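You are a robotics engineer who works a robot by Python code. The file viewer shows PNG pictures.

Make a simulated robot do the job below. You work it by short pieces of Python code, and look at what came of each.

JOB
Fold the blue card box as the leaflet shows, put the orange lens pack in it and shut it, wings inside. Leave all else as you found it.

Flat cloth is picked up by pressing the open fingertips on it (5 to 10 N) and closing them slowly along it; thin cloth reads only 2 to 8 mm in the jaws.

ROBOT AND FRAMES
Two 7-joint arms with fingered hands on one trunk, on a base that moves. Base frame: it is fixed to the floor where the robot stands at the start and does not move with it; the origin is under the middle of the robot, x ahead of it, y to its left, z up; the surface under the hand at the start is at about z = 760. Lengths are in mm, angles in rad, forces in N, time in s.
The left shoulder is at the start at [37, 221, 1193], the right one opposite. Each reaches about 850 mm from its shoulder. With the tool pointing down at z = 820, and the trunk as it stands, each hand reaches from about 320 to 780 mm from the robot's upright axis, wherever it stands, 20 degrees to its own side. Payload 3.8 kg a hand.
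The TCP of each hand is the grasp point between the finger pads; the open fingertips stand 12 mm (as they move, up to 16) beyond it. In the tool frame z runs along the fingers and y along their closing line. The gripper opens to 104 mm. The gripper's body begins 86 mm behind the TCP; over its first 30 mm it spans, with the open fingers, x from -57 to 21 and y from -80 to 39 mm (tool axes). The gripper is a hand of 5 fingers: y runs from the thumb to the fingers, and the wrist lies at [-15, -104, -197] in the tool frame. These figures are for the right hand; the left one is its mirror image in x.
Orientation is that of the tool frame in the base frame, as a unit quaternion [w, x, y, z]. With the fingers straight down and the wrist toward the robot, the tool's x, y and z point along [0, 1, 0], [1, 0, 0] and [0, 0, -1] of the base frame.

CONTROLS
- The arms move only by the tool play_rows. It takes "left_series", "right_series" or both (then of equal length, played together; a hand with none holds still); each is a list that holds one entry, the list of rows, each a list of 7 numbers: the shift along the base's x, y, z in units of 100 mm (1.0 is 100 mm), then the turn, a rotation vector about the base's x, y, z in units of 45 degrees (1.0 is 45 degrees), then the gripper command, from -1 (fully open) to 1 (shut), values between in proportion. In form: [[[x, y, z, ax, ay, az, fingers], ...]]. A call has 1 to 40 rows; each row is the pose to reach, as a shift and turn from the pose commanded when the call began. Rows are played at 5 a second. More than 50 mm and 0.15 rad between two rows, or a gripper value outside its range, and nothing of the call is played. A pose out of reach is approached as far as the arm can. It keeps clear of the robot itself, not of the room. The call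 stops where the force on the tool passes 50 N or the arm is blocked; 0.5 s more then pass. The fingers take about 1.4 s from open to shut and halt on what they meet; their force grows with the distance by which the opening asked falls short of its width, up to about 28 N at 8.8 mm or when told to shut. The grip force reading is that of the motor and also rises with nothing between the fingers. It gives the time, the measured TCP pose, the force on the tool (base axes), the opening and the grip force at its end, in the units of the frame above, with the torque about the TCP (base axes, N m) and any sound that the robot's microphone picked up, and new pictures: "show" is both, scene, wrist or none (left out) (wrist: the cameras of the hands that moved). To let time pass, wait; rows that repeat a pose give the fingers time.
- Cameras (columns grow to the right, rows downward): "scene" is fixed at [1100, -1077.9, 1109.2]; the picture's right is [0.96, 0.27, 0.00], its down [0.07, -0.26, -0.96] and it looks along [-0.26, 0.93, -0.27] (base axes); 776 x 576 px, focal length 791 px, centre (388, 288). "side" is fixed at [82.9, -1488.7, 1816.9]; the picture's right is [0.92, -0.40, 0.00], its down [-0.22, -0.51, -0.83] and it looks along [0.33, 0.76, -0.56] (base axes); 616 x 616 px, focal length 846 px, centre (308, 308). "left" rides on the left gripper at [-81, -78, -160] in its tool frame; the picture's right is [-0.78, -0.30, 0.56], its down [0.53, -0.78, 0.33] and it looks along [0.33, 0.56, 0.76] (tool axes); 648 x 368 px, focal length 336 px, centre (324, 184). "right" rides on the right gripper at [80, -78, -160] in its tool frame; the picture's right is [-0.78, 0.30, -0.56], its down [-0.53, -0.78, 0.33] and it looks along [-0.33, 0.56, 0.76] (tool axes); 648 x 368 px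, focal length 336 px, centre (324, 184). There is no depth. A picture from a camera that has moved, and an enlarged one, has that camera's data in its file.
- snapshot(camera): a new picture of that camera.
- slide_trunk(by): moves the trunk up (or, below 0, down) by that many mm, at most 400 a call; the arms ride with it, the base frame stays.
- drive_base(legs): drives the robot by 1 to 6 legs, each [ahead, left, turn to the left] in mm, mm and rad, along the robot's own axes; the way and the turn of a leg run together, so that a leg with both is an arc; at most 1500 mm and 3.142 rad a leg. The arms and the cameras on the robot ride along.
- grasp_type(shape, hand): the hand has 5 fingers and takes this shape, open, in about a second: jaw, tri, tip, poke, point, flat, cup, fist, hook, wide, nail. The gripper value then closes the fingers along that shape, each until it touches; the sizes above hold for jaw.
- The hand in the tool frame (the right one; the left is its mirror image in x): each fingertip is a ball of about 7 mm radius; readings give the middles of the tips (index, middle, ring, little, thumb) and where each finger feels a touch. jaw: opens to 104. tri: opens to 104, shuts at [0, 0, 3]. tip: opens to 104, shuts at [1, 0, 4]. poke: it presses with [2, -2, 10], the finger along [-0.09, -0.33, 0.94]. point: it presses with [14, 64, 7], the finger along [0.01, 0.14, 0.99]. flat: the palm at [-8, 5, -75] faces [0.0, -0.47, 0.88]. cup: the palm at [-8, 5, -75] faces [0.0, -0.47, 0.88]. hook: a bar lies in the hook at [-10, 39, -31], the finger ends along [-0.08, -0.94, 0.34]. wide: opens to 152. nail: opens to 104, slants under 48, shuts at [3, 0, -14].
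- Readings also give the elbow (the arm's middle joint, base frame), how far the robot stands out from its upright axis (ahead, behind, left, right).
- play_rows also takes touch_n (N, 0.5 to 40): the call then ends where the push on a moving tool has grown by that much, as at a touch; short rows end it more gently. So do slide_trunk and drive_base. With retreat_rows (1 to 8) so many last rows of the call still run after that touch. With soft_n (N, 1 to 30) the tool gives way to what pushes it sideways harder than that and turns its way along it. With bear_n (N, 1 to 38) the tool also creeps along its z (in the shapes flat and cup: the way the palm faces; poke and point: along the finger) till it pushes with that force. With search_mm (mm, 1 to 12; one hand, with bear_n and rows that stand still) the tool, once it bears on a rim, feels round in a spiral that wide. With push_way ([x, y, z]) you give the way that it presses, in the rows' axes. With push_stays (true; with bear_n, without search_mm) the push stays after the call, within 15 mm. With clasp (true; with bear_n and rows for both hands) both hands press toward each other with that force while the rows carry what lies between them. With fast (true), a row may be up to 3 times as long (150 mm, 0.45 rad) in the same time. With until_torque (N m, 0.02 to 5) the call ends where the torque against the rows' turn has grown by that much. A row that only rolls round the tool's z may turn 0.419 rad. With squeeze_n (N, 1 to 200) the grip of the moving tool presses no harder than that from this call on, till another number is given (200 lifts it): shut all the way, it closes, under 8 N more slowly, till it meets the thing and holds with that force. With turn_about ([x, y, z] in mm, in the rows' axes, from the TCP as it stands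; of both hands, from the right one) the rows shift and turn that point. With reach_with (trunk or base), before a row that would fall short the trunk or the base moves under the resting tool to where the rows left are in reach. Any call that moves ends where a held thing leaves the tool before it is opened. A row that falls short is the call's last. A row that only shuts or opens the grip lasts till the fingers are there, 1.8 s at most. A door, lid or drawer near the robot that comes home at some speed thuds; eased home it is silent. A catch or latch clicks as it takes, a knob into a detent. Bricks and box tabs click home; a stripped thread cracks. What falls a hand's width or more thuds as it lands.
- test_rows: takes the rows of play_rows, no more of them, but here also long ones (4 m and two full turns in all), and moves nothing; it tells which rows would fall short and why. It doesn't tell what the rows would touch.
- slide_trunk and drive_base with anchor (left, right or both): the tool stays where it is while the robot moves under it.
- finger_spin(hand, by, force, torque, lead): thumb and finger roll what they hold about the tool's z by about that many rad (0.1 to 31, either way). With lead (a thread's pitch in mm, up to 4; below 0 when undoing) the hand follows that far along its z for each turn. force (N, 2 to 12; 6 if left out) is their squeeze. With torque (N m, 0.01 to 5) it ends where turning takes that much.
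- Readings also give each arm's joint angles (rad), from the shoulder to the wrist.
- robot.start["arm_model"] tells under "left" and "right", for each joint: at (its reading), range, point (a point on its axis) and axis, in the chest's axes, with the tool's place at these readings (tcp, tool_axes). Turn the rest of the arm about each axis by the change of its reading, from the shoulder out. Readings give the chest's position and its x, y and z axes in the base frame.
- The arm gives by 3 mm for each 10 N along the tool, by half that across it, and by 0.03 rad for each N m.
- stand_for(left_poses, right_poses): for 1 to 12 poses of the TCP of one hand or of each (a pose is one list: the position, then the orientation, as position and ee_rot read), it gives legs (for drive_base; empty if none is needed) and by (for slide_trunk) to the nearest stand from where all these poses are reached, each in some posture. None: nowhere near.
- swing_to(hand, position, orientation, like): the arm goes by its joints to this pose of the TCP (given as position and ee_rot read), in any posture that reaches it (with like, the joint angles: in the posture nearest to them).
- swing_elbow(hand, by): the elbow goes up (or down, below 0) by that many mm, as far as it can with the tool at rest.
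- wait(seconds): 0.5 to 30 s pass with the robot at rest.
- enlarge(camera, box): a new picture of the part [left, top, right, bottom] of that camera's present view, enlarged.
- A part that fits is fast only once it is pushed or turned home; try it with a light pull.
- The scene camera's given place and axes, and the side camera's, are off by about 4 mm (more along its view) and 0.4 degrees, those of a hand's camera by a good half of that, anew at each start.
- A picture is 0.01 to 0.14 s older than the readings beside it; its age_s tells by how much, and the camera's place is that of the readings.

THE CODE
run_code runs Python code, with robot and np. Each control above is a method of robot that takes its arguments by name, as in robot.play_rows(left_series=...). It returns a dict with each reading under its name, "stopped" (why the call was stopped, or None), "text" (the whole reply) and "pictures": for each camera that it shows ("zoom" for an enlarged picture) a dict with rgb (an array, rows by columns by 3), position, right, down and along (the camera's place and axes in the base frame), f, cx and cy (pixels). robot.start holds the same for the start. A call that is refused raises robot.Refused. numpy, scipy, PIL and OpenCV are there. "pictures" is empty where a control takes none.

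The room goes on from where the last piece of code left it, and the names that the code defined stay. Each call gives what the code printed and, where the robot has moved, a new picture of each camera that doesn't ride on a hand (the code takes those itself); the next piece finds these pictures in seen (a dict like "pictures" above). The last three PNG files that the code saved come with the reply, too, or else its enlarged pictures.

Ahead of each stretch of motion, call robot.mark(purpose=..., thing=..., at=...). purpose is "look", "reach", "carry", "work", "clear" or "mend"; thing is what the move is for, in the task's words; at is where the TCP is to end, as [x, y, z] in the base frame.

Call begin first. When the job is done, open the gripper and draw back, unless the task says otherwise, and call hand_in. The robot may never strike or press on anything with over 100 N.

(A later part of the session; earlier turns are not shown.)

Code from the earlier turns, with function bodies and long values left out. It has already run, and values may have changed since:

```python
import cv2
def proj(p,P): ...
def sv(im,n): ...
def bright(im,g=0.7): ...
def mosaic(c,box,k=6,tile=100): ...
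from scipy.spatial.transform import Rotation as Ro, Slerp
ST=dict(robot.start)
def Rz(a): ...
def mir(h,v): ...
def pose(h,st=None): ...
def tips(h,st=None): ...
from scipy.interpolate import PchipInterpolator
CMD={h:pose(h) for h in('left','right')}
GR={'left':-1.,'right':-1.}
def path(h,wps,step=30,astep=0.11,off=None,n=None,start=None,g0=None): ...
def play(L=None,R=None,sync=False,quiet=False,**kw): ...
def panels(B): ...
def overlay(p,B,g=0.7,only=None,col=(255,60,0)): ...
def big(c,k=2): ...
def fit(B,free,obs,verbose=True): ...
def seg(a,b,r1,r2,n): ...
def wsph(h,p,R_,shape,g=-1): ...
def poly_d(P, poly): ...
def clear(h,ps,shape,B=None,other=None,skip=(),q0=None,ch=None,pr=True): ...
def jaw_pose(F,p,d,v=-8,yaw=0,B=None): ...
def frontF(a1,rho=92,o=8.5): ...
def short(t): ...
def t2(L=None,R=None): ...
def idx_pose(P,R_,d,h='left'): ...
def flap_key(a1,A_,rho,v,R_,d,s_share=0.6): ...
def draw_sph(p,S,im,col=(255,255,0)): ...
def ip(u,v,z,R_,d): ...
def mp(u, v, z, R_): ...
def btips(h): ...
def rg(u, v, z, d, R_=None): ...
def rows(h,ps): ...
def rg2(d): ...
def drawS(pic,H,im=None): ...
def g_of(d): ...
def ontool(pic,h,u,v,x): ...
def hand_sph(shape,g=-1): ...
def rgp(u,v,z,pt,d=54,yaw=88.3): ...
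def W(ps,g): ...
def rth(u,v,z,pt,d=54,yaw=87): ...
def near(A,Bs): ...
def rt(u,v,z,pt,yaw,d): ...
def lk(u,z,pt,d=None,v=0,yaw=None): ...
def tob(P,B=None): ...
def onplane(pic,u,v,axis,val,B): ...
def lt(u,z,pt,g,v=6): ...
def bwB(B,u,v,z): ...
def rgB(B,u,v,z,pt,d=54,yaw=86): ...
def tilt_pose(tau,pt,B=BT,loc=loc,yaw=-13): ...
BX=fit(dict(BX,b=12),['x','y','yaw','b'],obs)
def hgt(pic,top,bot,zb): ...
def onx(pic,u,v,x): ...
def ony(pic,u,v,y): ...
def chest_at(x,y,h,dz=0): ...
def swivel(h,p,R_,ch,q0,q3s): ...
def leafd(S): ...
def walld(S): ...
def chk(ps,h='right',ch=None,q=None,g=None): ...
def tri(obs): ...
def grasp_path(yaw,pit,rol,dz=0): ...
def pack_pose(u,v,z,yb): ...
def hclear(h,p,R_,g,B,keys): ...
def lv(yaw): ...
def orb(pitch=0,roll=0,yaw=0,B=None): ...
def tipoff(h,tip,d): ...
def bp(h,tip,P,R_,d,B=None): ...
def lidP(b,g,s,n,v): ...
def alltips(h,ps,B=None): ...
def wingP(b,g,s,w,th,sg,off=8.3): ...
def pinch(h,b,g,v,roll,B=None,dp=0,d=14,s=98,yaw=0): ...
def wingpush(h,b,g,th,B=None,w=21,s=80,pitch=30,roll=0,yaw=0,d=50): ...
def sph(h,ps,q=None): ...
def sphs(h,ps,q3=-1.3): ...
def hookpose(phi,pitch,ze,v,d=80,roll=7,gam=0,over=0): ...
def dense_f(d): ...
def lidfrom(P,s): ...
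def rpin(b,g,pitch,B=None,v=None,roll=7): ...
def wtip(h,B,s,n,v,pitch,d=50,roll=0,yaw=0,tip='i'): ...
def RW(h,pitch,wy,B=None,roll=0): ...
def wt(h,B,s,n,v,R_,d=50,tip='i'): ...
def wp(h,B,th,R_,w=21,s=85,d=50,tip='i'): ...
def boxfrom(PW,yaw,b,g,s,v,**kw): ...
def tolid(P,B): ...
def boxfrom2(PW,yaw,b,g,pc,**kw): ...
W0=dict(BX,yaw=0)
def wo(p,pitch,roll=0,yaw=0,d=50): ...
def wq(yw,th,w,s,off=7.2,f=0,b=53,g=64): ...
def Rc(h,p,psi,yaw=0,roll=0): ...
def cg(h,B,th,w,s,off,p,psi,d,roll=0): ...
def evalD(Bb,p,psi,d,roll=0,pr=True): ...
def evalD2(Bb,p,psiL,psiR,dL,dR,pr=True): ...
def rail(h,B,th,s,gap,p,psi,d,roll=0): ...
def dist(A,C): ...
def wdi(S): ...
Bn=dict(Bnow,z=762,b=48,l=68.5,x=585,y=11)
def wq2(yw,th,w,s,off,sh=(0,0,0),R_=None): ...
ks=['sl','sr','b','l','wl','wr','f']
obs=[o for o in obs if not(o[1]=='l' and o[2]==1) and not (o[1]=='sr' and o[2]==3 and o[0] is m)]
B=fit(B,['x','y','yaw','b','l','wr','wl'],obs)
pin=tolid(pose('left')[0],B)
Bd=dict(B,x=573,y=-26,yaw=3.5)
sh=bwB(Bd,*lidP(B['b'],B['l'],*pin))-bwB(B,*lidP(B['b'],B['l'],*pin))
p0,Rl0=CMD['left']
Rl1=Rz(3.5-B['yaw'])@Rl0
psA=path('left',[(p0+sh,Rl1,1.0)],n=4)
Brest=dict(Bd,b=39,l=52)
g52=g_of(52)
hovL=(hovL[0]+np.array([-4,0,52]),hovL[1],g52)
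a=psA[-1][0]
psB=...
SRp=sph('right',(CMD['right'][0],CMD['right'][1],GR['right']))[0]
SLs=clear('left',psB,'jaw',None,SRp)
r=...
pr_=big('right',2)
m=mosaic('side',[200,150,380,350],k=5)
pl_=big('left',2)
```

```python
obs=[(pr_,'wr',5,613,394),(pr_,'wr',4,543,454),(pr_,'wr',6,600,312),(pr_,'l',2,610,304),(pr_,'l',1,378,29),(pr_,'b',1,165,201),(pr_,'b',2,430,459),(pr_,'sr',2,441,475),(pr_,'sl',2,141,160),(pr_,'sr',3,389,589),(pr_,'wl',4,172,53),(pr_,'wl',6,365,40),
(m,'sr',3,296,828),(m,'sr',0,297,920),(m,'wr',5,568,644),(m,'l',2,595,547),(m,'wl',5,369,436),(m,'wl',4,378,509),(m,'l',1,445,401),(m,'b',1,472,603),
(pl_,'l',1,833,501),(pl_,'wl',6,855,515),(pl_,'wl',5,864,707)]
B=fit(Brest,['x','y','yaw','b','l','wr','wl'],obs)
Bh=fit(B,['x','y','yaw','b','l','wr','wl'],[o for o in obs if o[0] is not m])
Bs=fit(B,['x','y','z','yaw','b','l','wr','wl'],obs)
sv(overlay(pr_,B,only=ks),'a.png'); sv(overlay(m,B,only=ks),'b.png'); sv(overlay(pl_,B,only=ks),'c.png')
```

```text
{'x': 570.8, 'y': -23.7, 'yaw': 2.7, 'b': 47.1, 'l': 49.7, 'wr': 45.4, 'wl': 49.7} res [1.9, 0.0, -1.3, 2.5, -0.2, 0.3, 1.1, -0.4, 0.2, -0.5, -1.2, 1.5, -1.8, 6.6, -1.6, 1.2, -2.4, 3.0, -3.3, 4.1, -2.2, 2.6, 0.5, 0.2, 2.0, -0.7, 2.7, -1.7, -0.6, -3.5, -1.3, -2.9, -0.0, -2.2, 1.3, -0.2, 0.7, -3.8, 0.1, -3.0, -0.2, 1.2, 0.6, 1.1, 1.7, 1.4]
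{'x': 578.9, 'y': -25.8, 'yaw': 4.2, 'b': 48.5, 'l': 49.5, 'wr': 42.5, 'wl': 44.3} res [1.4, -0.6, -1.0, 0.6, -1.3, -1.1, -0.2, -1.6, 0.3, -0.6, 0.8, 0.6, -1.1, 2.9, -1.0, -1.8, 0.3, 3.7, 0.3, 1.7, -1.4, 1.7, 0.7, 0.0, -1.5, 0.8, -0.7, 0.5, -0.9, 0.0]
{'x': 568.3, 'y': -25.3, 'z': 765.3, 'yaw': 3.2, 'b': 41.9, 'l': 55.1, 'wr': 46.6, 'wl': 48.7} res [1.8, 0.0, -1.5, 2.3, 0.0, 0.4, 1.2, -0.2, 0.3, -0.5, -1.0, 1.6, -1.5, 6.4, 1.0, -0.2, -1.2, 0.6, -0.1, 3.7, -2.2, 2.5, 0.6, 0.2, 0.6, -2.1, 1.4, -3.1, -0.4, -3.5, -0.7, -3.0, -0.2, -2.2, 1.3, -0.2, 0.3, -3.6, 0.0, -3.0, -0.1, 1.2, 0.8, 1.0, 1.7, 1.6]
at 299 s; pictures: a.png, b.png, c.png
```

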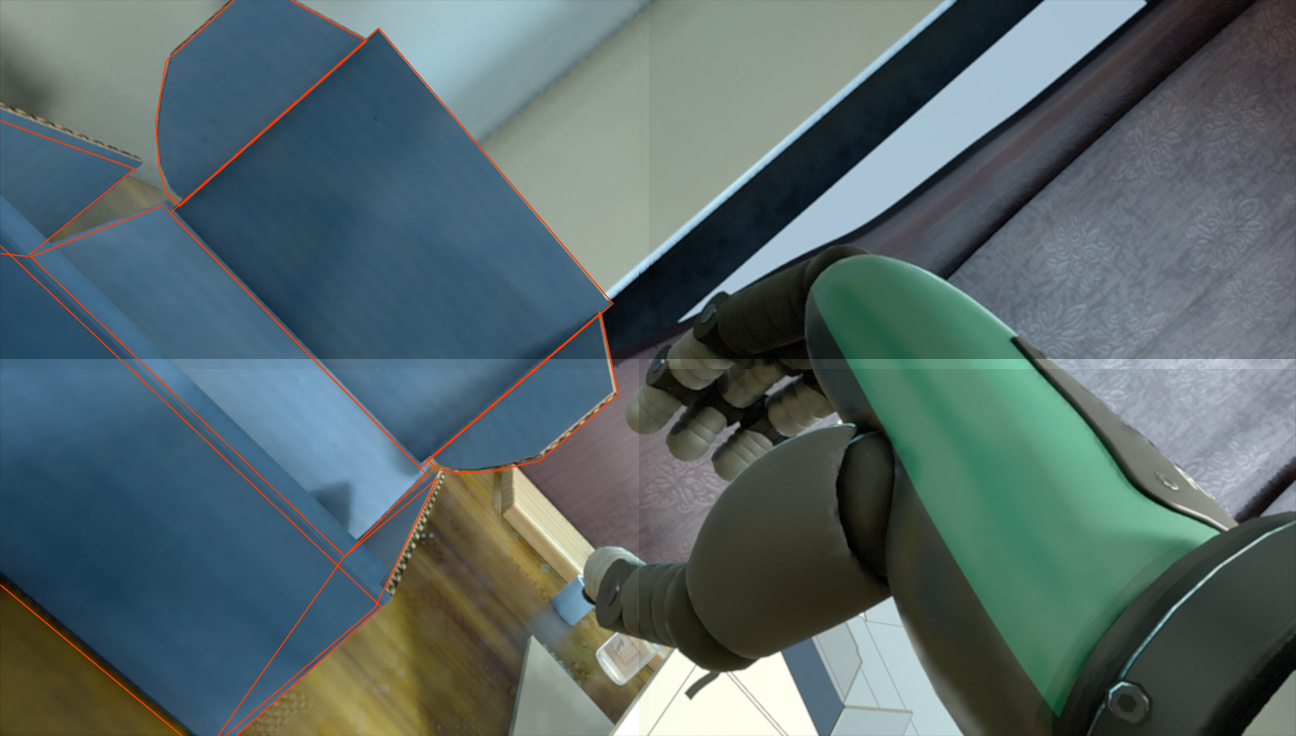

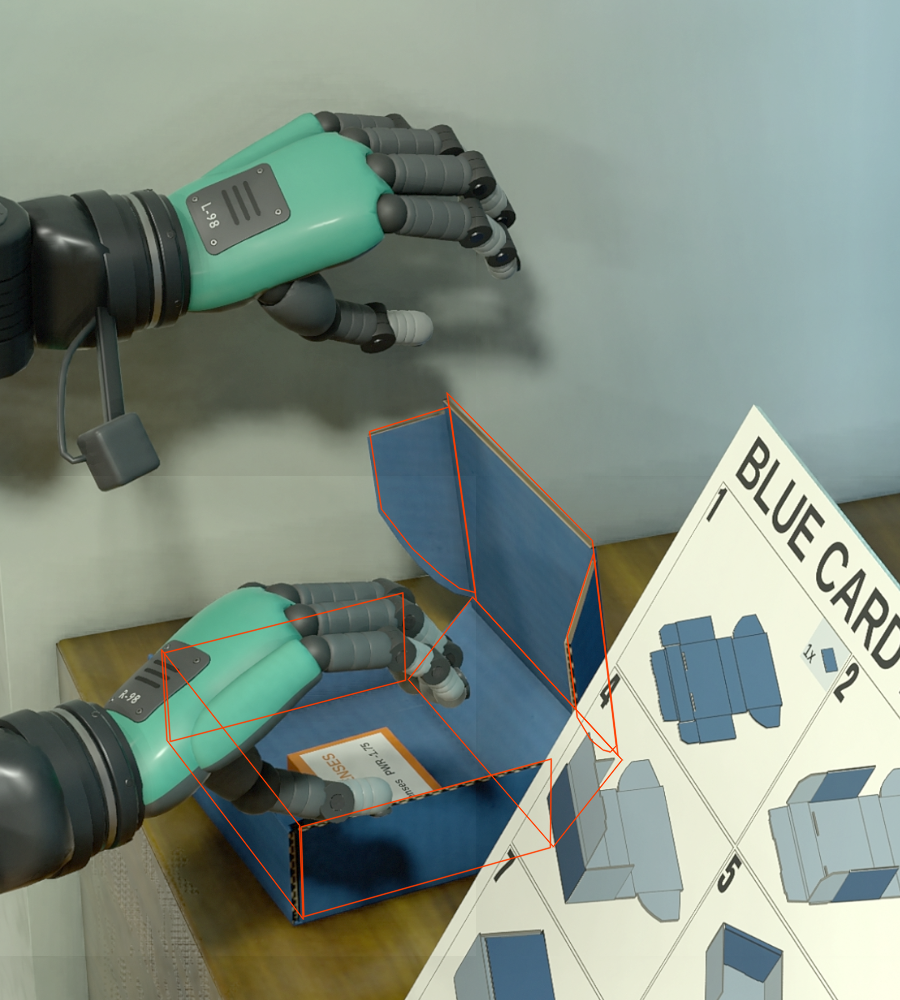

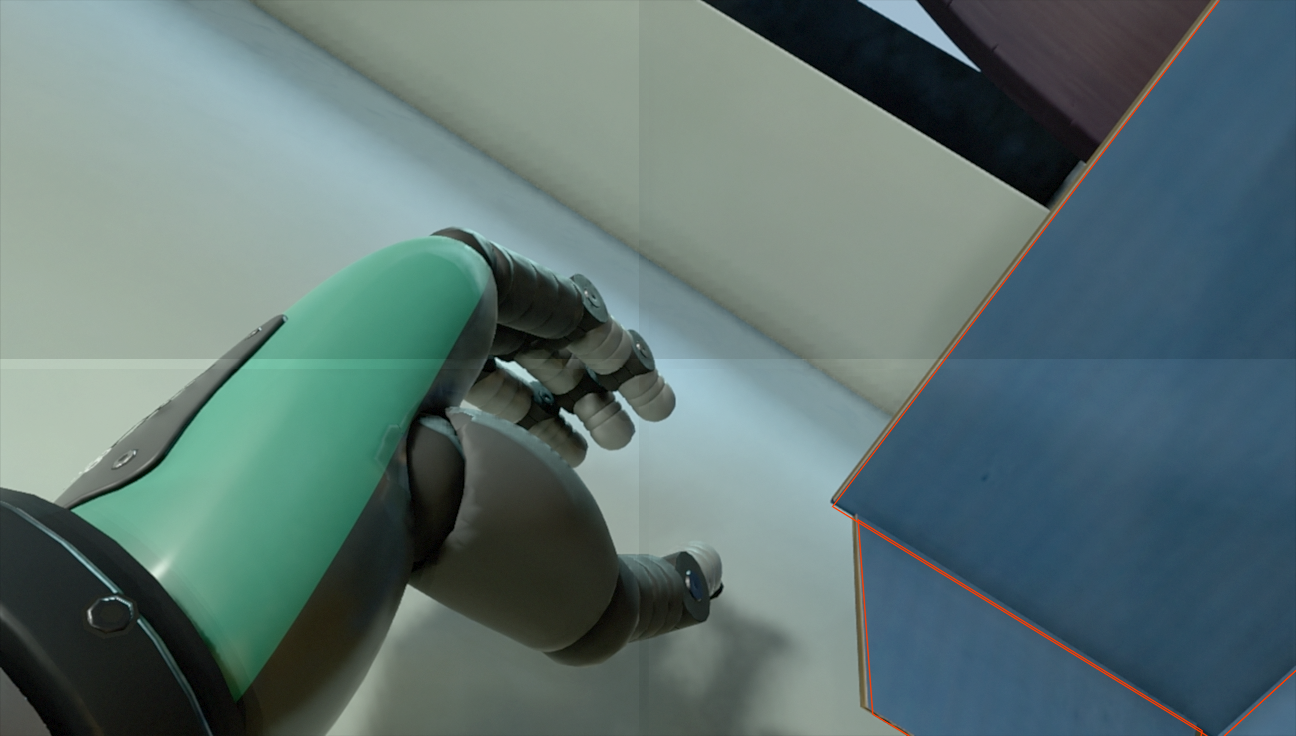

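```python
im=bright(m['rgb'],0.7).copy()
for h in('left','right'):
    for P in tips(h,ST):
        u,v=proj(m,np.array(P)); d=(np.array(P)-np.array(m['position']))@np.array(m['along'])
        cv2.circle(im,(int(u*8),int(v*8)),int(7*m['f']/d*8),(255,0,0),1,cv2.LINE_AA,3)
a=cv2.resize(im[150:400,330:580],None,fx=3,fy=3,interpolation=cv2.INTER_CUBIC); b=cv2.resize(im[600:850,270:520],None,fx=3,fy=3,interpolation=cv2.INTER_CUBIC)
sv(np.hstack([a,b]),'a.png')
def circ(pic):
    im=bright(pic['rgb'],0.7).copy()
    for h in('left','right'):
        for P in tips(h,ST):
            d=(np.array(P)-np.array(pic['position']))@np.array(pic['along'])
            if d<30: continue
            u,v=proj(pic,np.array(P)); cv2.circle(im,(int(u*8),int(v*8)),int(7*pic['f']/d*8),(255,0,0),1,cv2.LINE_AA,3)
    return im
sv(np.hstack([cv2.resize(circ(pl_)[300:660,480:800],None,fx=2,fy=2),cv2.resize(circ(pr_)[300:660,520:840],None,fx=2,fy=2)]),'b.png')
```

```text
at 299 s; pictures: a.png, b.png
```

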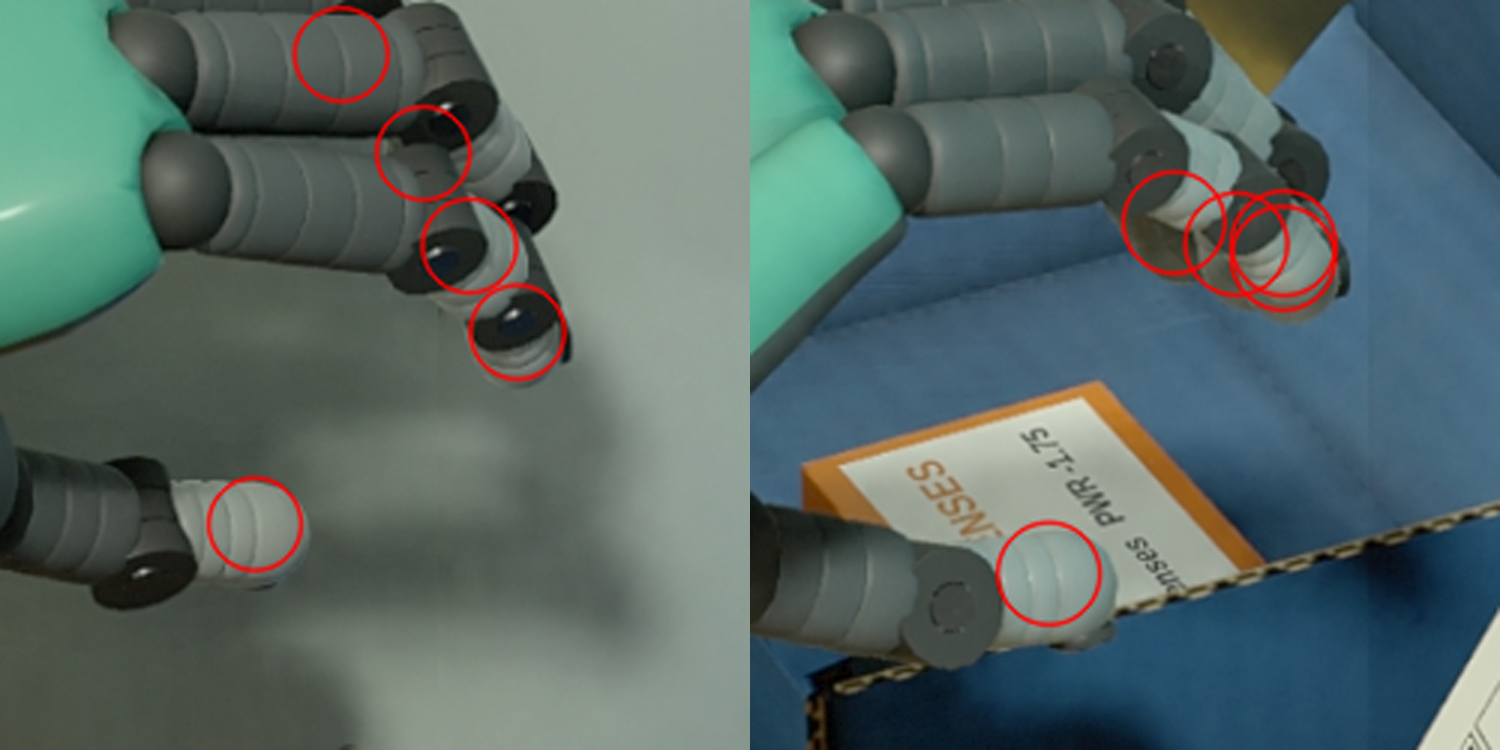

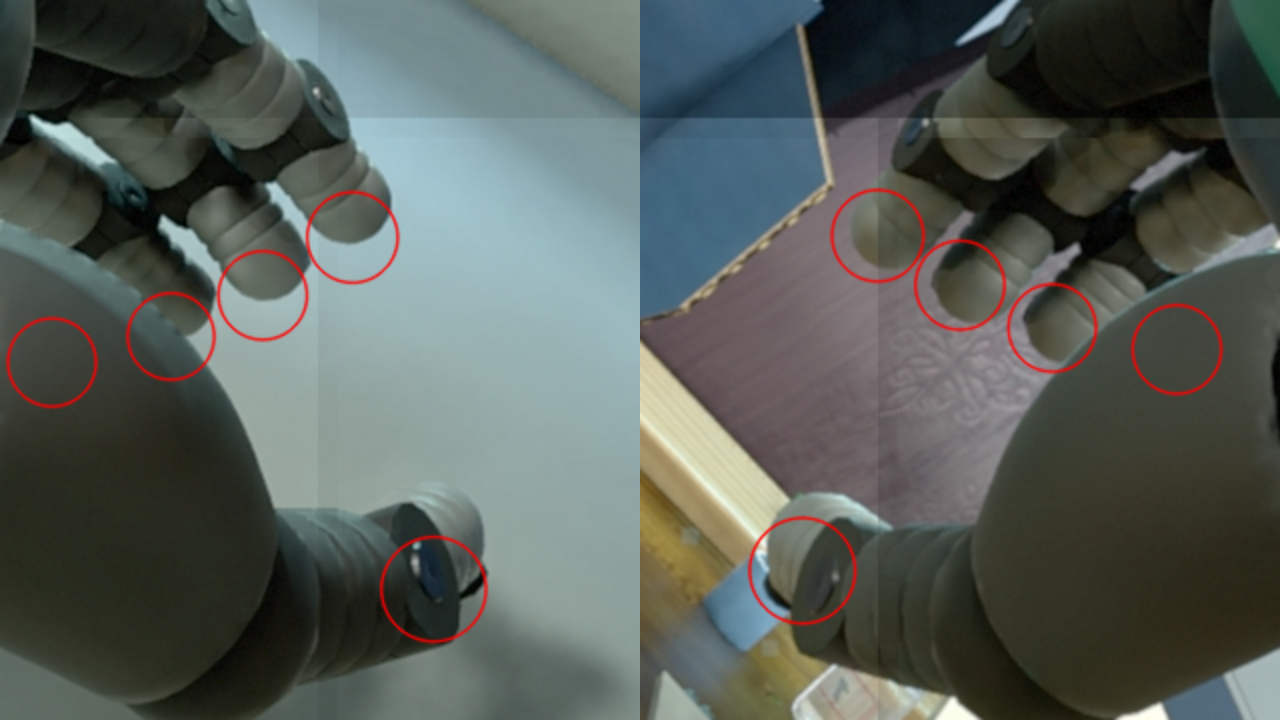

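```python
COR={'left':(0.5,5.5),'right':(-1.1,1.6),'side':(-0.9,-1.3)}
def cor(p,c):
    q=dict(p); q['position']=np.array(p['position'])+COR[c][0]*np.array(p['right'])+COR[c][1]*np.array(p['down']); return q
def pics():
    return cor(mosaic('side',[200,150,380,350],k=5),'side'),cor(big('left',2),'left'),cor(big('right',2),'right')
mp={id(m):cor(m,'side'),id(pl_):cor(pl_,'left'),id(pr_):cor(pr_,'right')}
obs2=[(mp[id(o[0])],)+o[1:] for o in obs if not(o[1]=='b' and o[2]==2)]
B=fit(B,['x','y','yaw','b','l','wr','wl'],obs2)
Bs=fit(B,['x','y','z','yaw','b','l','wr','wl'],obs2)
for k in('wl','wr'): print(k,panels(B)[k][5].round(1),panels(Bs)[k][5].round(1))
```

```text
{'x': 569.1, 'y': -23.5, 'yaw': 2.7, 'b': 44.7, 'l': 52.6, 'wr': 44.8, 'wl': 46.4} res [1.8, -0.4, -1.6, 2.0, -0.4, -0.6, 0.9, -1.3, -0.5, -2.0, -1.8, 0.5, -1.0, -0.3, -2.6, 0.7, -2.7, 3.0, -3.5, 0.5, -0.2, -1.3, 1.2, 0.9, 1.9, -0.1, -0.4, -0.6, -1.7, -0.2, 0.5, -0.6, 2.2, 1.3, 0.3, -1.1, 0.5, -0.6, 0.4, -2.6, 1.3, -2.8, 1.3, -2.0]
{'x': 567.4, 'y': -24.6, 'z': 764.3, 'yaw': 3.1, 'b': 41.1, 'l': 56.4, 'wr': 45.7, 'wl': 45.6} res [1.6, -0.4, -1.7, 1.9, -0.2, -0.5, 1.0, -1.1, -0.4, -2.0, -1.6, 0.5, 0.9, -1.3, -1.7, -1.0, -0.5, 2.7, -3.6, 0.4, -0.1, -1.3, 0.3, -0.2, 1.0, -1.1, -0.2, -0.6, -1.2, -0.2, 0.3, -0.6, 2.1, 1.3, 0.0, -0.9, 0.5, -0.6, 0.5, -2.6, 1.4, -2.8, 1.3, -1.9]
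wl [679.2  80.6 883.1] [679.   80.6 883.1]
wr [ 689.4 -117.3  883.2] [ 689.6 -117.3  883.1]
at 299 s; pictures: none, as the robot has not moved
```

```python
BX.update(B); BX.update(x=568.6,y=-23.8,yaw=2.8,b=44,l=53.3,wl=45.7,wr=45.5)
from scipy.optimize import brentq
def force(b,g,c=(80,35),k=0.0014,b0=43,g0=53):
    C=lidP(b,g,c[0],c[1],0)[[0,2]]; H=lidP(b,g,0,0,0)[[0,2]]; O=np.array([120,0.])
    A=np.array([[-(C-H)[1],(C-H)[0]],[-(C-O)[1],(C-O)[0]]])/1000
    return np.linalg.solve(A,[k*(g-g0),k*(b-b0)])
def bg(al,fu=-0.15,c=(80,35)):
    b=brentq(lambda b: force(b,180-al-b,c)[0]-fu,20,120); return b,180-al-b
for al in[75,66,60,55,50,45,40,35,30,25,20,10,0]:
    b,g=bg(al); H=lidP(b,g,0,0,0); d=np.array([118.5-H[0],47-H[2]]); a=np.radians(al)
    s=-d[0]*np.cos(a)+d[1]*np.sin(a); n=-d[0]*np.sin(a)-d[1]*np.cos(a)
    edge=np.interp(s,[5,7,14,28,49,91],[0,7.5,15.5,27.5,39.5,39.5])
    print(al,round(b,1),round(g,1),force(b,g).round(2),'corner s,n',round(s,1),round(n,1),'overlap',round(edge-n,1),'z(28)',round(lidP(b,g,28,27.5,0)[2],1),'z(49)',round(lidP(b,g,49,39.5,0)[2],1))
```

```text
75 51.4 53.6 [-0.1  0.2] corner s,n 16.7 28.7 overlap -10.9 z(28) 58.2 z(49) 75.4
66 54.0 60.0 [-0.1 -0. ] corner s,n 19.1 24.7 overlap -4.9 z(28) 54.0 z(49) 68.3
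60 56.2 63.8 [-0.1 -0.1] corner s,n 19.9 21.8 overlap -1.3 z(28) 51.2 z(49) 63.4
55 58.2 66.8 [-0.1 -0.2] corner s,n 20.1 19.3 overlap 1.4 z(28) 48.8 z(49) 59.1
50 60.3 69.7 [-0.1 -0.2] corner s,n 19.9 16.9 overlap 3.7 z(28) 46.4 z(49) 54.7
45 62.6 72.4 [-0.1 -0.3] corner s,n 19.5 14.5 overlap 5.7 z(28) 43.9 z(49) 50.2
40 65.0 75.0 [-0.1 -0.3] corner s,n 18.7 12.3 overlap 7.2 z(28) 41.3 z(49) 45.6
35 67.4 77.6 [-0.1 -0.4] corner s,n 17.6 10.2 overlap 8.4 z(28) 38.8 z(49) 41.0
30 69.9 80.1 [-0.1 -0.4] corner s,n 16.3 8.3 overlap 9.2 z(28) 36.2 z(49) 36.3
25 72.5 82.5 [-0.1 -0.5] corner s,n 14.8 6.6 overlap 9.6 z(28) 33.7 z(49) 31.7
20 75.2 84.8 [-0.1 -0.5] corner s,n 13.0 5.1 overlap 9.2 z(28) 31.1 z(49) 27.0
10 80.8 89.2 [-0.1 -0.6] corner s,n 8.9 3.0 overlap 6.7 z(28) 26.2 z(49) 18.0
Traceback (most recent call last):
  File "code233", line 10, in <module>
    b,g=bg(al); H=lidP(b,g,0,0,0); d=np.array([118.5-H[0],47-H[2]]); a=np.radians(al)
        ~~^^^^
  File "code233", line 8, in bg
    b=brentq(lambda b: force(b,180-al-b,c)[0]-fu,20,120); return b,180-al-b
ValueError: f(a) and f(b) must have different signs
at 299 s; pictures: none, as the robot has not moved
```

```python
def Bat(al,b,th,Bb=None): return dict(Bb or BX,b=b,l=180-al-b,wl=th,wr=th)
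def show(PL,PR,Bs_):
    ql=qr=None
    for a,b_,Bq in zip(PL,PR,Bs_):
        SL_,el,ql=sph('left',a,ql); SR_,er,qr=sph('right',b_,qr)
        f=lambda h,p_,t: tolid(p_[0]+p_[1]@tipoff(h,t,14+52*(1-p_[2])),Bq).round(0).astype(int).tolist()
        print('a',round(180-Bq['b']-Bq['l']),'th',round(Bq['wl']),'| L',a[0].round(0),'wall',wdi(SL_),'e',round(el),'t',f('left',a,'t'),'i',f('left',a,'i'),list(hclear('left',*a,Bq,['l','wl','sl','f']).values()),'\n      | R',b_[0].round(0),'leaf',round(leafd(SR_)),'e',round(er),'t',f('right',b_,'t'),'i',f('right',b_,'i'),list(hclear('right',*b_,Bq,['l','wr','sr','f']).values()),'hands',round(dist(SL_,SR_)))
    print(np.round(ql,2),np.round(qr,2))
stg=[(82.7,44,45.6,6,(54,20,-10),(50,22,0)),(82.7,44,45.6,-2,(54,20,-10),(50,22,0)),(79,47,60,-2,(54,22,-8),(49,25,0)),(73,51,75,-2,(54,25,-5),(48,29,0)),(68,53,90,-2,(54,28,-2),(46,32,0))]
Bs_=[Bat(*s_[:3]) for s_ in stg]
PL=[rail('left',Bq,s_[2],82,s_[3],s_[4][0],s_[4][1],52,s_[4][2]) for s_,Bq in zip(stg,Bs_)]
PR=[rail('right',Bq,s_[2],82,s_[3],s_[5][0],s_[5][1],52,s_[5][2]) for s_,Bq in zip(stg,Bs_)]
show(PL,PR,Bs_)
```

```text
a 83 th 46 | L [714.  89. 891.] wall (20, 5) e 0 t [77, 9, 115] i [107, -27, 92] [20.9, 5.4, 65.4, 68.1] 
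      | R [ 723. -118.  890.] leaf 30 e 0 t [75, 10, -112] i [106, -25, -87] [18.6, 5.7, 63.6, 87.7] hands 38
a 83 th 46 | L [714.  81. 891.] wall (27, 5) e 0 t [77, 9, 107] i [107, -27, 84] [19.1, -2.2, 61.7, 68.1] 
      | R [ 723. -110.  890.] leaf 37 e 0 t [75, 10, -104] i [106, -25, -79] [16.3, -1.7, 60.1, 87.7] hands 22
a 79 th 60 | L [701.  71. 889.] wall (33, 5) e 0 t [75, 15, 98] i [103, -22, 74] [12.6, -1.9, 55.3, 74.1] 
      | R [ 709. -102.  887.] leaf 50 e 0 t [74, 16, -96] i [100, -20, -68] [10.9, -1.7, 52.7, 92.7] hands 20
a 73 th 75 | L [687.  59. 884.] wall (38, 5) e 0 t [73, 20, 88] i [97, -18, 60] [8.6, -1.7, 47.7, 78.1] 
      | R [695. -91. 881.] leaf 61 e 0 t [72, 22, -86] i [92, -16, -55] [6.4, -2.1, 45.2, 82.8] hands 18
a 68 th 90 | L [679.  45. 879.] wall (40, 5) e 0 t [72, 23, 76] i [92, -15, 46] [5.8, -4.0, 41.5, 68.7] 
      | R [686. -79. 874.] leaf 71 e 0 t [70, 25, -75] i [85, -13, -42] [4.8, -5.2, 38.8, 74.3] hands 15
[ 0.7  0.8 -1.4  1.9 -0.8 -1.1  1.4] [ 1.1  0.7 -1.7  1.8 -0.6 -0.7  1.4]
at 299 s; pictures: none, as the robot has not moved
```

```python
def rail2(h,B,th,s,gap,p,psi,roll,d=56,k=14):
    sg=1 if h=='left' else -1; t=np.radians(th); R_=Rc(h,p,psi,B['yaw'],roll)
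    P=lidP(B['b'],B['l'],s,39.5*np.sin(t),sg*(71.5+39.5*np.cos(t)+14))
    T=bwB(B,*P)-R_@mir(h,np.array([0,-d/2-0.5*k,2.5-0.866*k])); lat=Rz(B['yaw'])@np.array([0,sg,0.])
    W_=panels(dict(B,wl=th,wr=th))['w'+h[0]]
    def f(x):
        H=wsph(h,T+x*lat,R_,'jaw',g_of(d))[-6:]; H=np.vstack([H,(H[1:]+H[:-1])/2]); return (poly_d(H[:,:3],W_)-H[:,3]-1.3).min()
    x=brentq(f,-9,15)
    return (T+(x+gap)*lat,R_,g_of(d))
stg=[(82.7,44,45.6,6,(54,20,-10),(50,24,0)),(82.7,44,45.6,-1.5,(54,22,-8),(50,26,0)),(79,47,60,-1.5,(54,26,-4),(49,29,0)),(73,51,75,-2,(54,30,0),(48,32,0)),(68,53,90,-2.5,(54,33,0),(46,35,0))]
Bs_=[Bat(*s_[:3]) for s_ in stg]
PL=[rail2('left',Bq,s_[2],82,s_[3],*s_[4]) for s_,Bq in zip(stg,Bs_)]
PR=[rail2('right',Bq,s_[2],82,s_[3],*s_[5]) for s_,Bq in zip(stg,Bs_)]
show(PL,PR,Bs_)
```

```text
a 83 th 46 | L [709.  89. 894.] wall (24, 5) e 0 t [78, 15, 115] i [111, -24, 91] [20.0, 6.0, 65.8, 72.2] 
      | R [ 718. -118.  892.] leaf 34 e 0 t [77, 15, -112] i [109, -22, -84] [14.6, 6.2, 63.8, 91.3] hands 40
a 83 th 46 | L [709.  79. 893.] wall (22, 5) e 0 t [78, 15, 107] i [111, -23, 81] [14.7, -1.5, 62.1, 74.2] 
      | R [ 717. -109.  892.] leaf 41 e 0 t [77, 15, -105] i [109, -21, -75] [11.4, -1.2, 60.3, 90.5] hands 36
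a 79 th 60 | L [696.  68. 891.] wall (21, 5) e 0 t [77, 21, 98] i [107, -16, 68] [6.7, -1.5, 55.6, 82.8] 
      | R [ 704. -100.  889.] leaf 50 e 0 t [76, 22, -97] i [103, -15, -64] [6.2, -1.2, 54.1, 94.5] hands 41
a 73 th 75 | L [681.  54. 886.] wall (24, 5) e 0 t [76, 26, 87] i [102, -11, 53] [2.2, -1.6, 48.4, 77.2] 
      | R [689. -90. 883.] leaf 61 e 0 t [75, 27, -86] i [96, -12, -52] [3.3, -1.7, 46.9, 81.8] hands 42
a 68 th 90 | L [673.  44. 880.] wall (32, 5) e 0 t [75, 28, 78] i [97, -10, 42] [1.2, -2.5, 42.4, 67.7] 
      | R [680. -80. 876.] leaf 70 e 0 t [73, 29, -78] i [89, -10, -41] [1.4, -2.5, 40.5, 73.9] hands 35
[ 0.8  0.8 -1.4  2.  -0.8 -1.   1.3] [ 1.2  0.8 -1.7  1.9 -0.6 -0.7  1.4]
at 299 s; pictures: none, as the robot has not moved
```

```python
D=60
PL=[rail2('left',Bq,s_[2],82,s_[3],*s_[4],d=D) for s_,Bq in zip(stg,Bs_)]
PR=[rail2('right',Bq,s_[2],82,s_[3],*s_[5],d=D) for s_,Bq in zip(stg,Bs_)]
gD=g_of(D)
pR=path('right',[((650,-130,900),Rc('right',53,21,1),gD),(PR[0][0]+[-14,-3,19],PR[0][1],gD),PR[0]],n=9)
pL=path('left',[(PL[0][0]+[2,1,25],PL[0][1],gD),PL[0]],n=9)
show(pL,pR,[Bs_[0]]*9)
```

```text
a 83 th 46 | L [721.  89. 941.] wall (19, 5) e 0 t [124, -4, 115] i [156, -41, 92] [35.9, 32.1, 110.3, 113.2] 
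      | R [ 617. -132.  879.] leaf 39 e 0 t [77, 116, -118] i [111, 81, -97] [76.2, 47.9, 55.0, 56.5] hands 88
a 83 th 46 | L [717.  89. 935.] wall (20, 5) e 0 t [119, 1, 115] i [151, -38, 92] [35.2, 27.5, 104.6, 108.8] 
      | R [ 629. -131.  889.] leaf 35 e 0 t [84, 104, -119] i [120, 67, -96] [62.9, 39.6, 62.6, 66.4] hands 77
a 83 th 46 | L [715.  89. 930.] wall (21, 5) e 0 t [113, 4, 116] i [147, -35, 91] [35.4, 22.8, 98.8, 104.2] 
      | R [ 642. -131.  897.] leaf 31 e 0 t [89, 91, -120] i [126, 53, -95] [50.4, 34.4, 68.7, 76.3] hands 65
a 83 th 46 | L [713.  89. 924.] wall (21, 5) e 0 t [108, 8, 116] i [142, -33, 91] [36.1, 18.0, 93.1, 99.5] 
      | R [ 655. -129.  902.] leaf 27 e 0 t [93, 78, -120] i [130, 38, -94] [38.6, 30.5, 73.1, 85.6] hands 56
a 83 th 46 | L [712.  89. 919.] wall (22, 5) e 0 t [102, 10, 116] i [137, -32, 91] [35.4, 13.5, 87.6, 94.6] 
      | R [ 671. -127.  906.] leaf 27 e 0 t [96, 62, -119] i [132, 23, -92] [26.9, 26.5, 76.7, 94.4] hands 48
a 83 th 46 | L [711.  89. 913.] wall (22, 5) e 0 t [96, 11, 116] i [131, -30, 91] [31.5, 9.8, 82.3, 89.4] 
      | R [ 686. -124.  910.] leaf 31 e 0 t [98, 46, -117] i [133, 6, -89] [18.5, 17.7, 79.4, 103.3] hands 44
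a 83 th 46 | L [711.  89. 907.] wall (23, 5) e 0 t [90, 13, 116] i [126, -29, 90] [28.0, 7.1, 76.9, 84.1] 
      | R [ 700. -121.  912.] leaf 38 e 0 t [98, 32, -115] i [133, -8, -86] [17.0, 9.6, 80.7, 111.7] hands 43
a 83 th 46 | L [710.  88. 901.] wall (23, 5) e 0 t [84, 14, 116] i [120, -28, 90] [25.1, 6.2, 71.4, 78.6] 
      | R [ 711. -119.  909.] leaf 38 e 0 t [94, 22, -114] i [128, -18, -84] [17.8, 7.9, 77.3, 109.6] hands 42
a 83 th 46 | L [710.  88. 895.] wall (24, 5) e 0 t [78, 15, 115] i [114, -27, 90] [22.1, 6.0, 66.0, 73.1] 
      | R [ 719. -117.  893.] leaf 34 e 0 t [77, 15, -112] i [112, -24, -83] [16.8, 6.1, 63.8, 92.0] hands 38
[ 0.7  0.8 -1.3  1.9 -0.8 -1.2  1.4] [ 1.1  0.8 -1.6  1.8 -0.7 -0.7  1.6]
at 299 s; pictures: none, as the robot has not moved
```

```python
robot.mark(purpose='reach',thing='wings of the blue card box',at=[round(float(v)) for v in PR[0][0]])
r=play(L=pL,R=pR)
m,pl_,pr_=pics()
sv(overlay(pr_,Bs_[0],only=ks),'a.png'); sv(overlay(m,Bs_[0],only=ks),'b.png'); sv(overlay(pl_,Bs_[0],only=ks),'c.png')
```

```text
t 301.7 stopped: None
  left tcp [709.6, 85.8, 896.2] F [0.0, 0.4, 0.1] T [-0.01, 0.03, 0.0] w 45.9 gf 0.1 elb [352.6, 381.3, 1010.7] idx [730.4  72.  913.3] th [692.9  96.5 872.5]
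  right tcp [718.3, -114.7, 894.1] F [-0.3, -0.3, 0.5] T [0.0, -0.02, -0.01] w 44.8 gf 0.1 elb [317.7, -425.5, 1059.6] idx [736.7 -96.8 911.1] th [ 703.2 -128.   871.6]
  | left joints allow a turn about the tool's z of: [4.887, -2.618]
  | right joints allow a turn about the tool's z of: [3.142, -5.236]
  | stops so far: 1
at 302 s; pictures: scene, side, a.png, b.png, c.png
```

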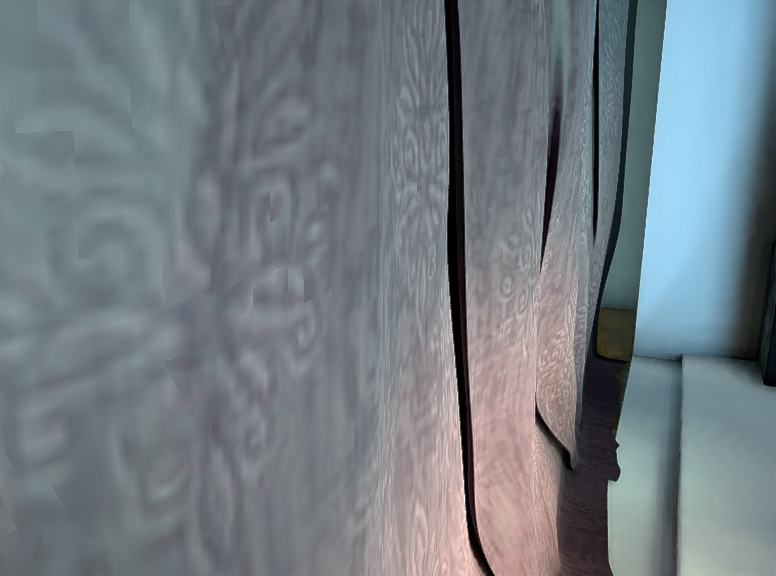

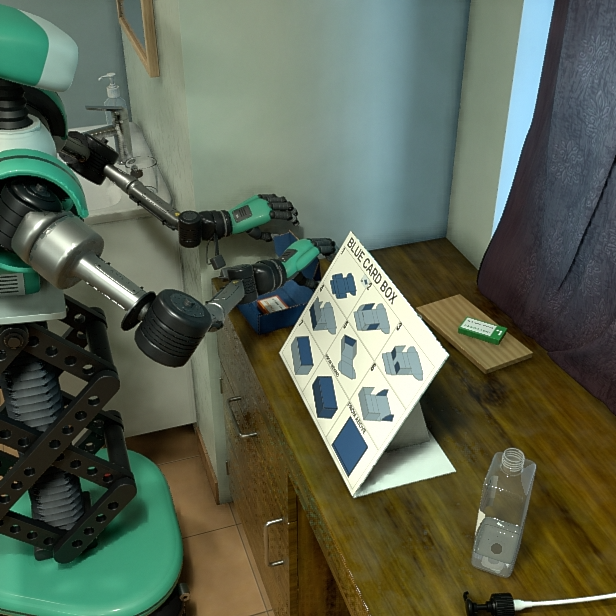

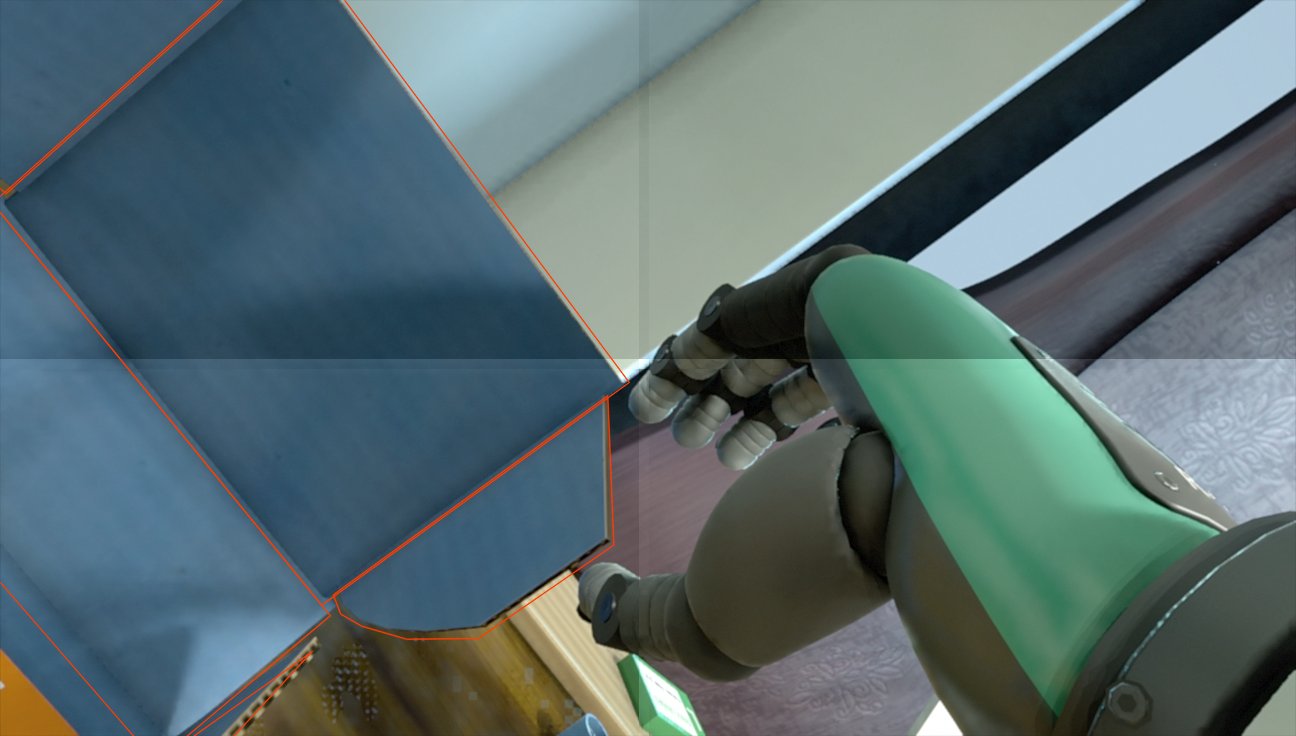

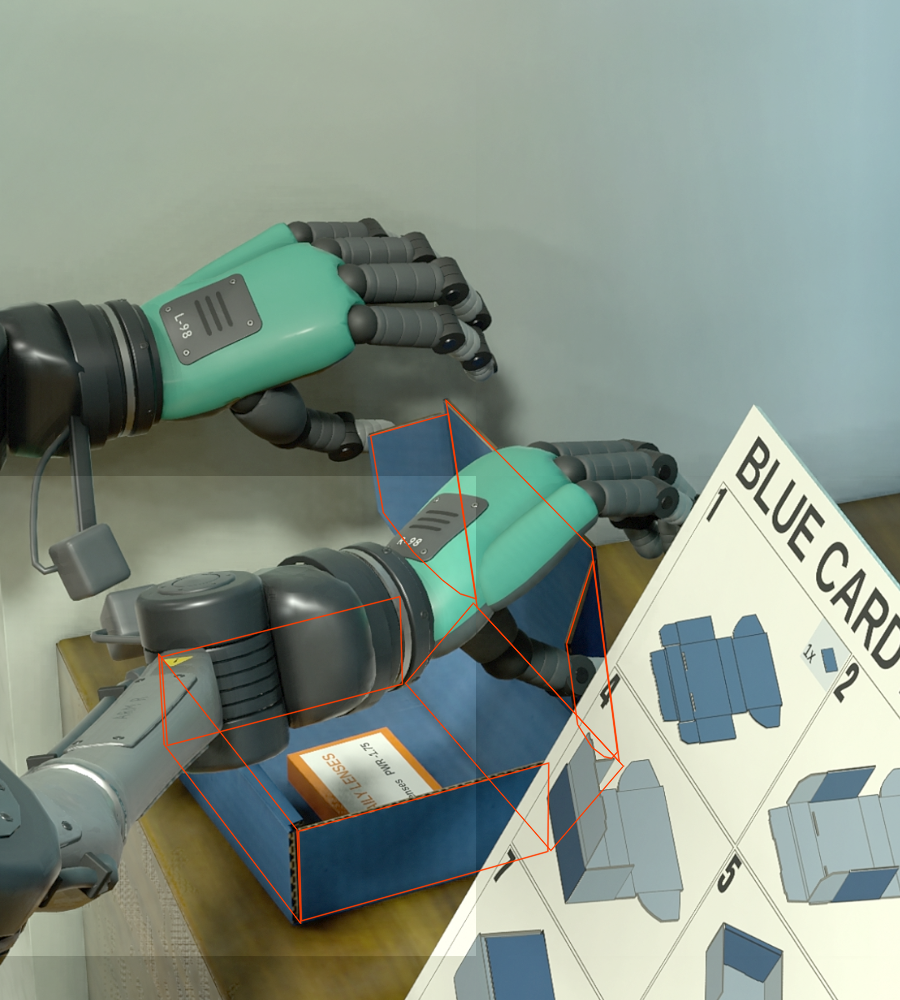

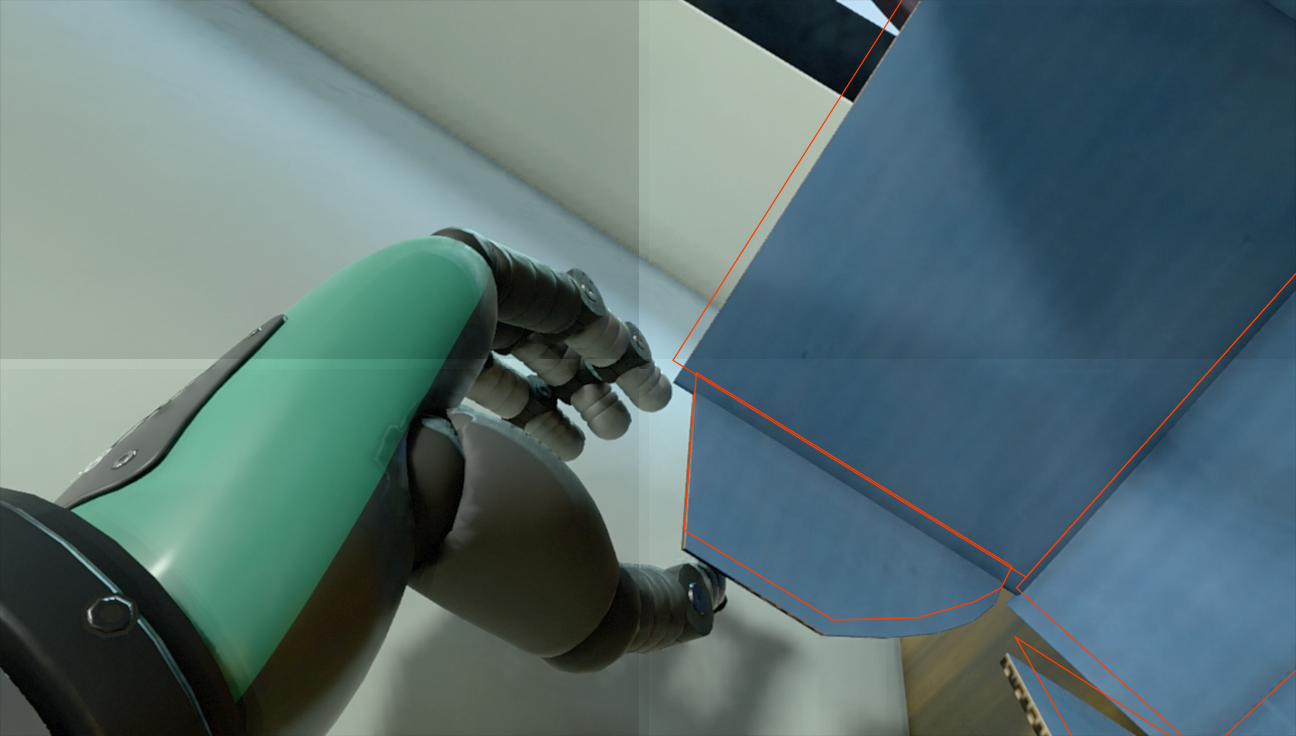

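```python
obs=[(pr_,'wr',5,608,541),(pr_,'wr',4,484,627),(pr_,'wr',6,606,398),(pr_,'l',2,622,382),(pr_,'b',2,330,615),(pr_,'sr',2,317,641),
(pl_,'l',1,675,383),(pl_,'wl',6,694,394),(pl_,'wl',5,683,549),(pl_,'wl',4,824,635),(pl_,'b',1,1009,605),(pl_,'sl',2,1005,656),
(m,'sr',3,296,828),(m,'sr',0,297,920),(m,'wr',5,568,644),(m,'l',2,595,547),(m,'wl',5,369,436),(m,'wl',4,378,509),(m,'l',1,445,401)]
B=fit(BX,['x','y','yaw','b','l','wr','wl'],obs)
for k in('wl','wr'): print(k,panels(B)[k][5].round(1))
for h in('left','right'):
    p_,R_=pose(h); print(h,'meas-cmd',(p_-CMD[h][0]).round(1),np.degrees(Ro.from_matrix(R_@CMD[h][1].T).as_rotvec()).round(1),hclear(h,p_,R_,gD,B,['w'+h[0],'l']),[tolid(t,B).tolist() for t in np.array(tips(h,ST))[[0,4]]])
```

```text
{'x': 567.2, 'y': -23.2, 'yaw': 3.6, 'b': 41.6, 'l': 55.6, 'wr': 42.7, 'wl': 42.3} res [-0.2, -0.1, -2.6, 1.4, -2.4, -2.1, -1.0, -1.3, -2.6, -1.7, -2.9, 0.8, -0.9, -3.1, 0.3, -2.7, -0.8, -1.2, 0.9, -0.4, 1.7, -1.4, 1.4, -1.3, 0.4, 0.9, 1.2, -0.1, 1.7, -0.3, -1.6, -0.0, -0.6, -1.1, 1.0, 0.7, -1.5, -0.3]
wl [679.7  84.8 881.5]
wr [ 692.1 -116.1  881.5]
left meas-cmd [-0.4 -2.3  1.1] [0.5 0.2 0.1] {'wl': 0.1, 'l': 21.3} [[116.4, -26.8, 84.8], [80.3, 13.8, 111.6]]
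right meas-cmd [-1.   2.2  0.6] [ 0.3 -0.1 -0. ] {'wr': 4.2, 'l': 16.0} [[114.7, -22.3, -84.1], [79.9, 17.8, -113.1]]
at 302 s; pictures: none, as the robot has not moved
```

```python
BX.update(x=567.6,y=-23.2,yaw=3.5,b=42.8,l=54.5,wl=43,wr=43.5)
for h in('left','right'): CMD[h]=(pose(h)[0],CMD[h][1])
stg=[(82.7,43,44,-1.5,(54,22,-8),(50,26,0)),(79,46,60,-1.5,(54,26,-4),(49,29,0)),(73,50,75,-2,(54,30,0),(48,32,0)),(68,52,90,-2.5,(54,33,0),(46,35,0))]
Bs_=[Bat(*s_[:3]) for s_ in stg]
PL=[rail2('left',Bq,s_[2],83,s_[3],*s_[4],d=D) for s_,Bq in zip(stg,Bs_)]
PR=[rail2('right',Bq,s_[2],83,s_[3],*s_[5],d=D) for s_,Bq in zip(stg,Bs_)]
show(PL,PR,Bs_)
def both(PL,PR,ns):
    out=[]
    for h,P in(('left',PL),('right',PR)):
        K=[(CMD[h][0],CMD[h][1],GR[h])]+list(P); s=np.r_[0,np.cumsum(ns)]; ss=np.arange(1,s[-1]+1)
        Pi=PchipInterpolator(s,np.array([k[0] for k in K]))(ss); Ri=Slerp(s,Ro.from_matrix(np.array([k[1] for k in K])))(ss).as_matrix(); Gi=np.interp(ss,s,[k[2] for k in K])
        out.append([(Pi[i],Ri[i],Gi[i]) for i in range(len(ss))])
    return out
pL,pR=both(PL,PR,[2,4,4,4])
robot.mark(purpose='work',thing='wings of the blue card box',at=[round(float(v)) for v in PR[-1][0]])
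r=play(L=pL,R=pR)
m,pl_,pr_=pics()
sv(overlay(pr_,Bs_[-1],only=ks),'a.png'); sv(overlay(m,Bs_[-1],only=ks),'b.png'); sv(overlay(pl_,Bs_[-1],only=ks),'c.png')
```

```text
a 83 th 44 | L [709.  82. 895.] wall (22, 5) e 0 t [79, 14, 108] i [114, -26, 80] [18.6, -1.5, 63.1, 74.8] 
      | R [ 720. -107.  894.] leaf 42 e 0 t [78, 15, -106] i [112, -24, -74] [15.3, -1.3, 61.3, 91.1] hands 36
a 79 th 60 | L [695.  69. 893.] wall (23, 5) e 0 t [78, 21, 98] i [111, -19, 66] [9.8, -1.5, 56.0, 83.4] 
      | R [705. -97. 890.] leaf 52 e 0 t [77, 22, -97] i [107, -18, -62] [8.8, -1.3, 54.5, 95.8] hands 39
a 73 th 75 | L [680.  56. 888.] wall (26, 5) e 0 t [77, 26, 87] i [105, -14, 52] [4.8, -1.7, 48.8, 78.6] 
      | R [691. -86. 885.] leaf 63 e 0 t [76, 27, -86] i [99, -15, -50] [6.2, -1.7, 47.3, 83.2] hands 40
a 68 th 90 | L [672.  45. 882.] wall (34, 5) e 0 t [76, 28, 78] i [100, -13, 40] [3.9, -2.5, 42.8, 69.0] 
      | R [682. -77. 878.] leaf 72 e 0 t [74, 29, -78] i [92, -13, -38] [4.4, -2.5, 40.9, 75.2] hands 33
[ 0.7  0.8 -1.4  2.  -0.8 -1.   1.3] [ 1.1  0.8 -1.7  1.9 -0.6 -0.7  1.4]
t 305.0 stopped: None
  left tcp [671.8, 45.5, 881.5] F [-0.1, 3.7, 0.5] T [0.05, 0.02, -0.03] w 46.9 gf 0.0 elb [343.6, 398.3, 1020.5] idx [688.6  25.5 896.8] th [657.4  62.5 858.6]
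  right tcp [682.9, -79.0, 878.1] F [-0.6, -3.0, -0.1] T [-0.05, -0.01, 0.0] w 46.5 gf 0.0 elb [325.6, -425.5, 1072.3] idx [699.4 -56.4 891. ] th [668.4 -98.8 858. ]
  | left_touch: [-, -, -, -, [-5.8, -29.5, 3.0]]
  | right_touch: [-, -, -, -, [4.3, -28.1, 3.4]]
  | left joints allow a turn about the tool's z of: [4.887, -2.793]
  | right joints allow a turn about the tool's z of: [3.142, -5.061]
  | stops so far: 1
at 305 s; pictures: scene, side, a.png, b.png, c.png
```

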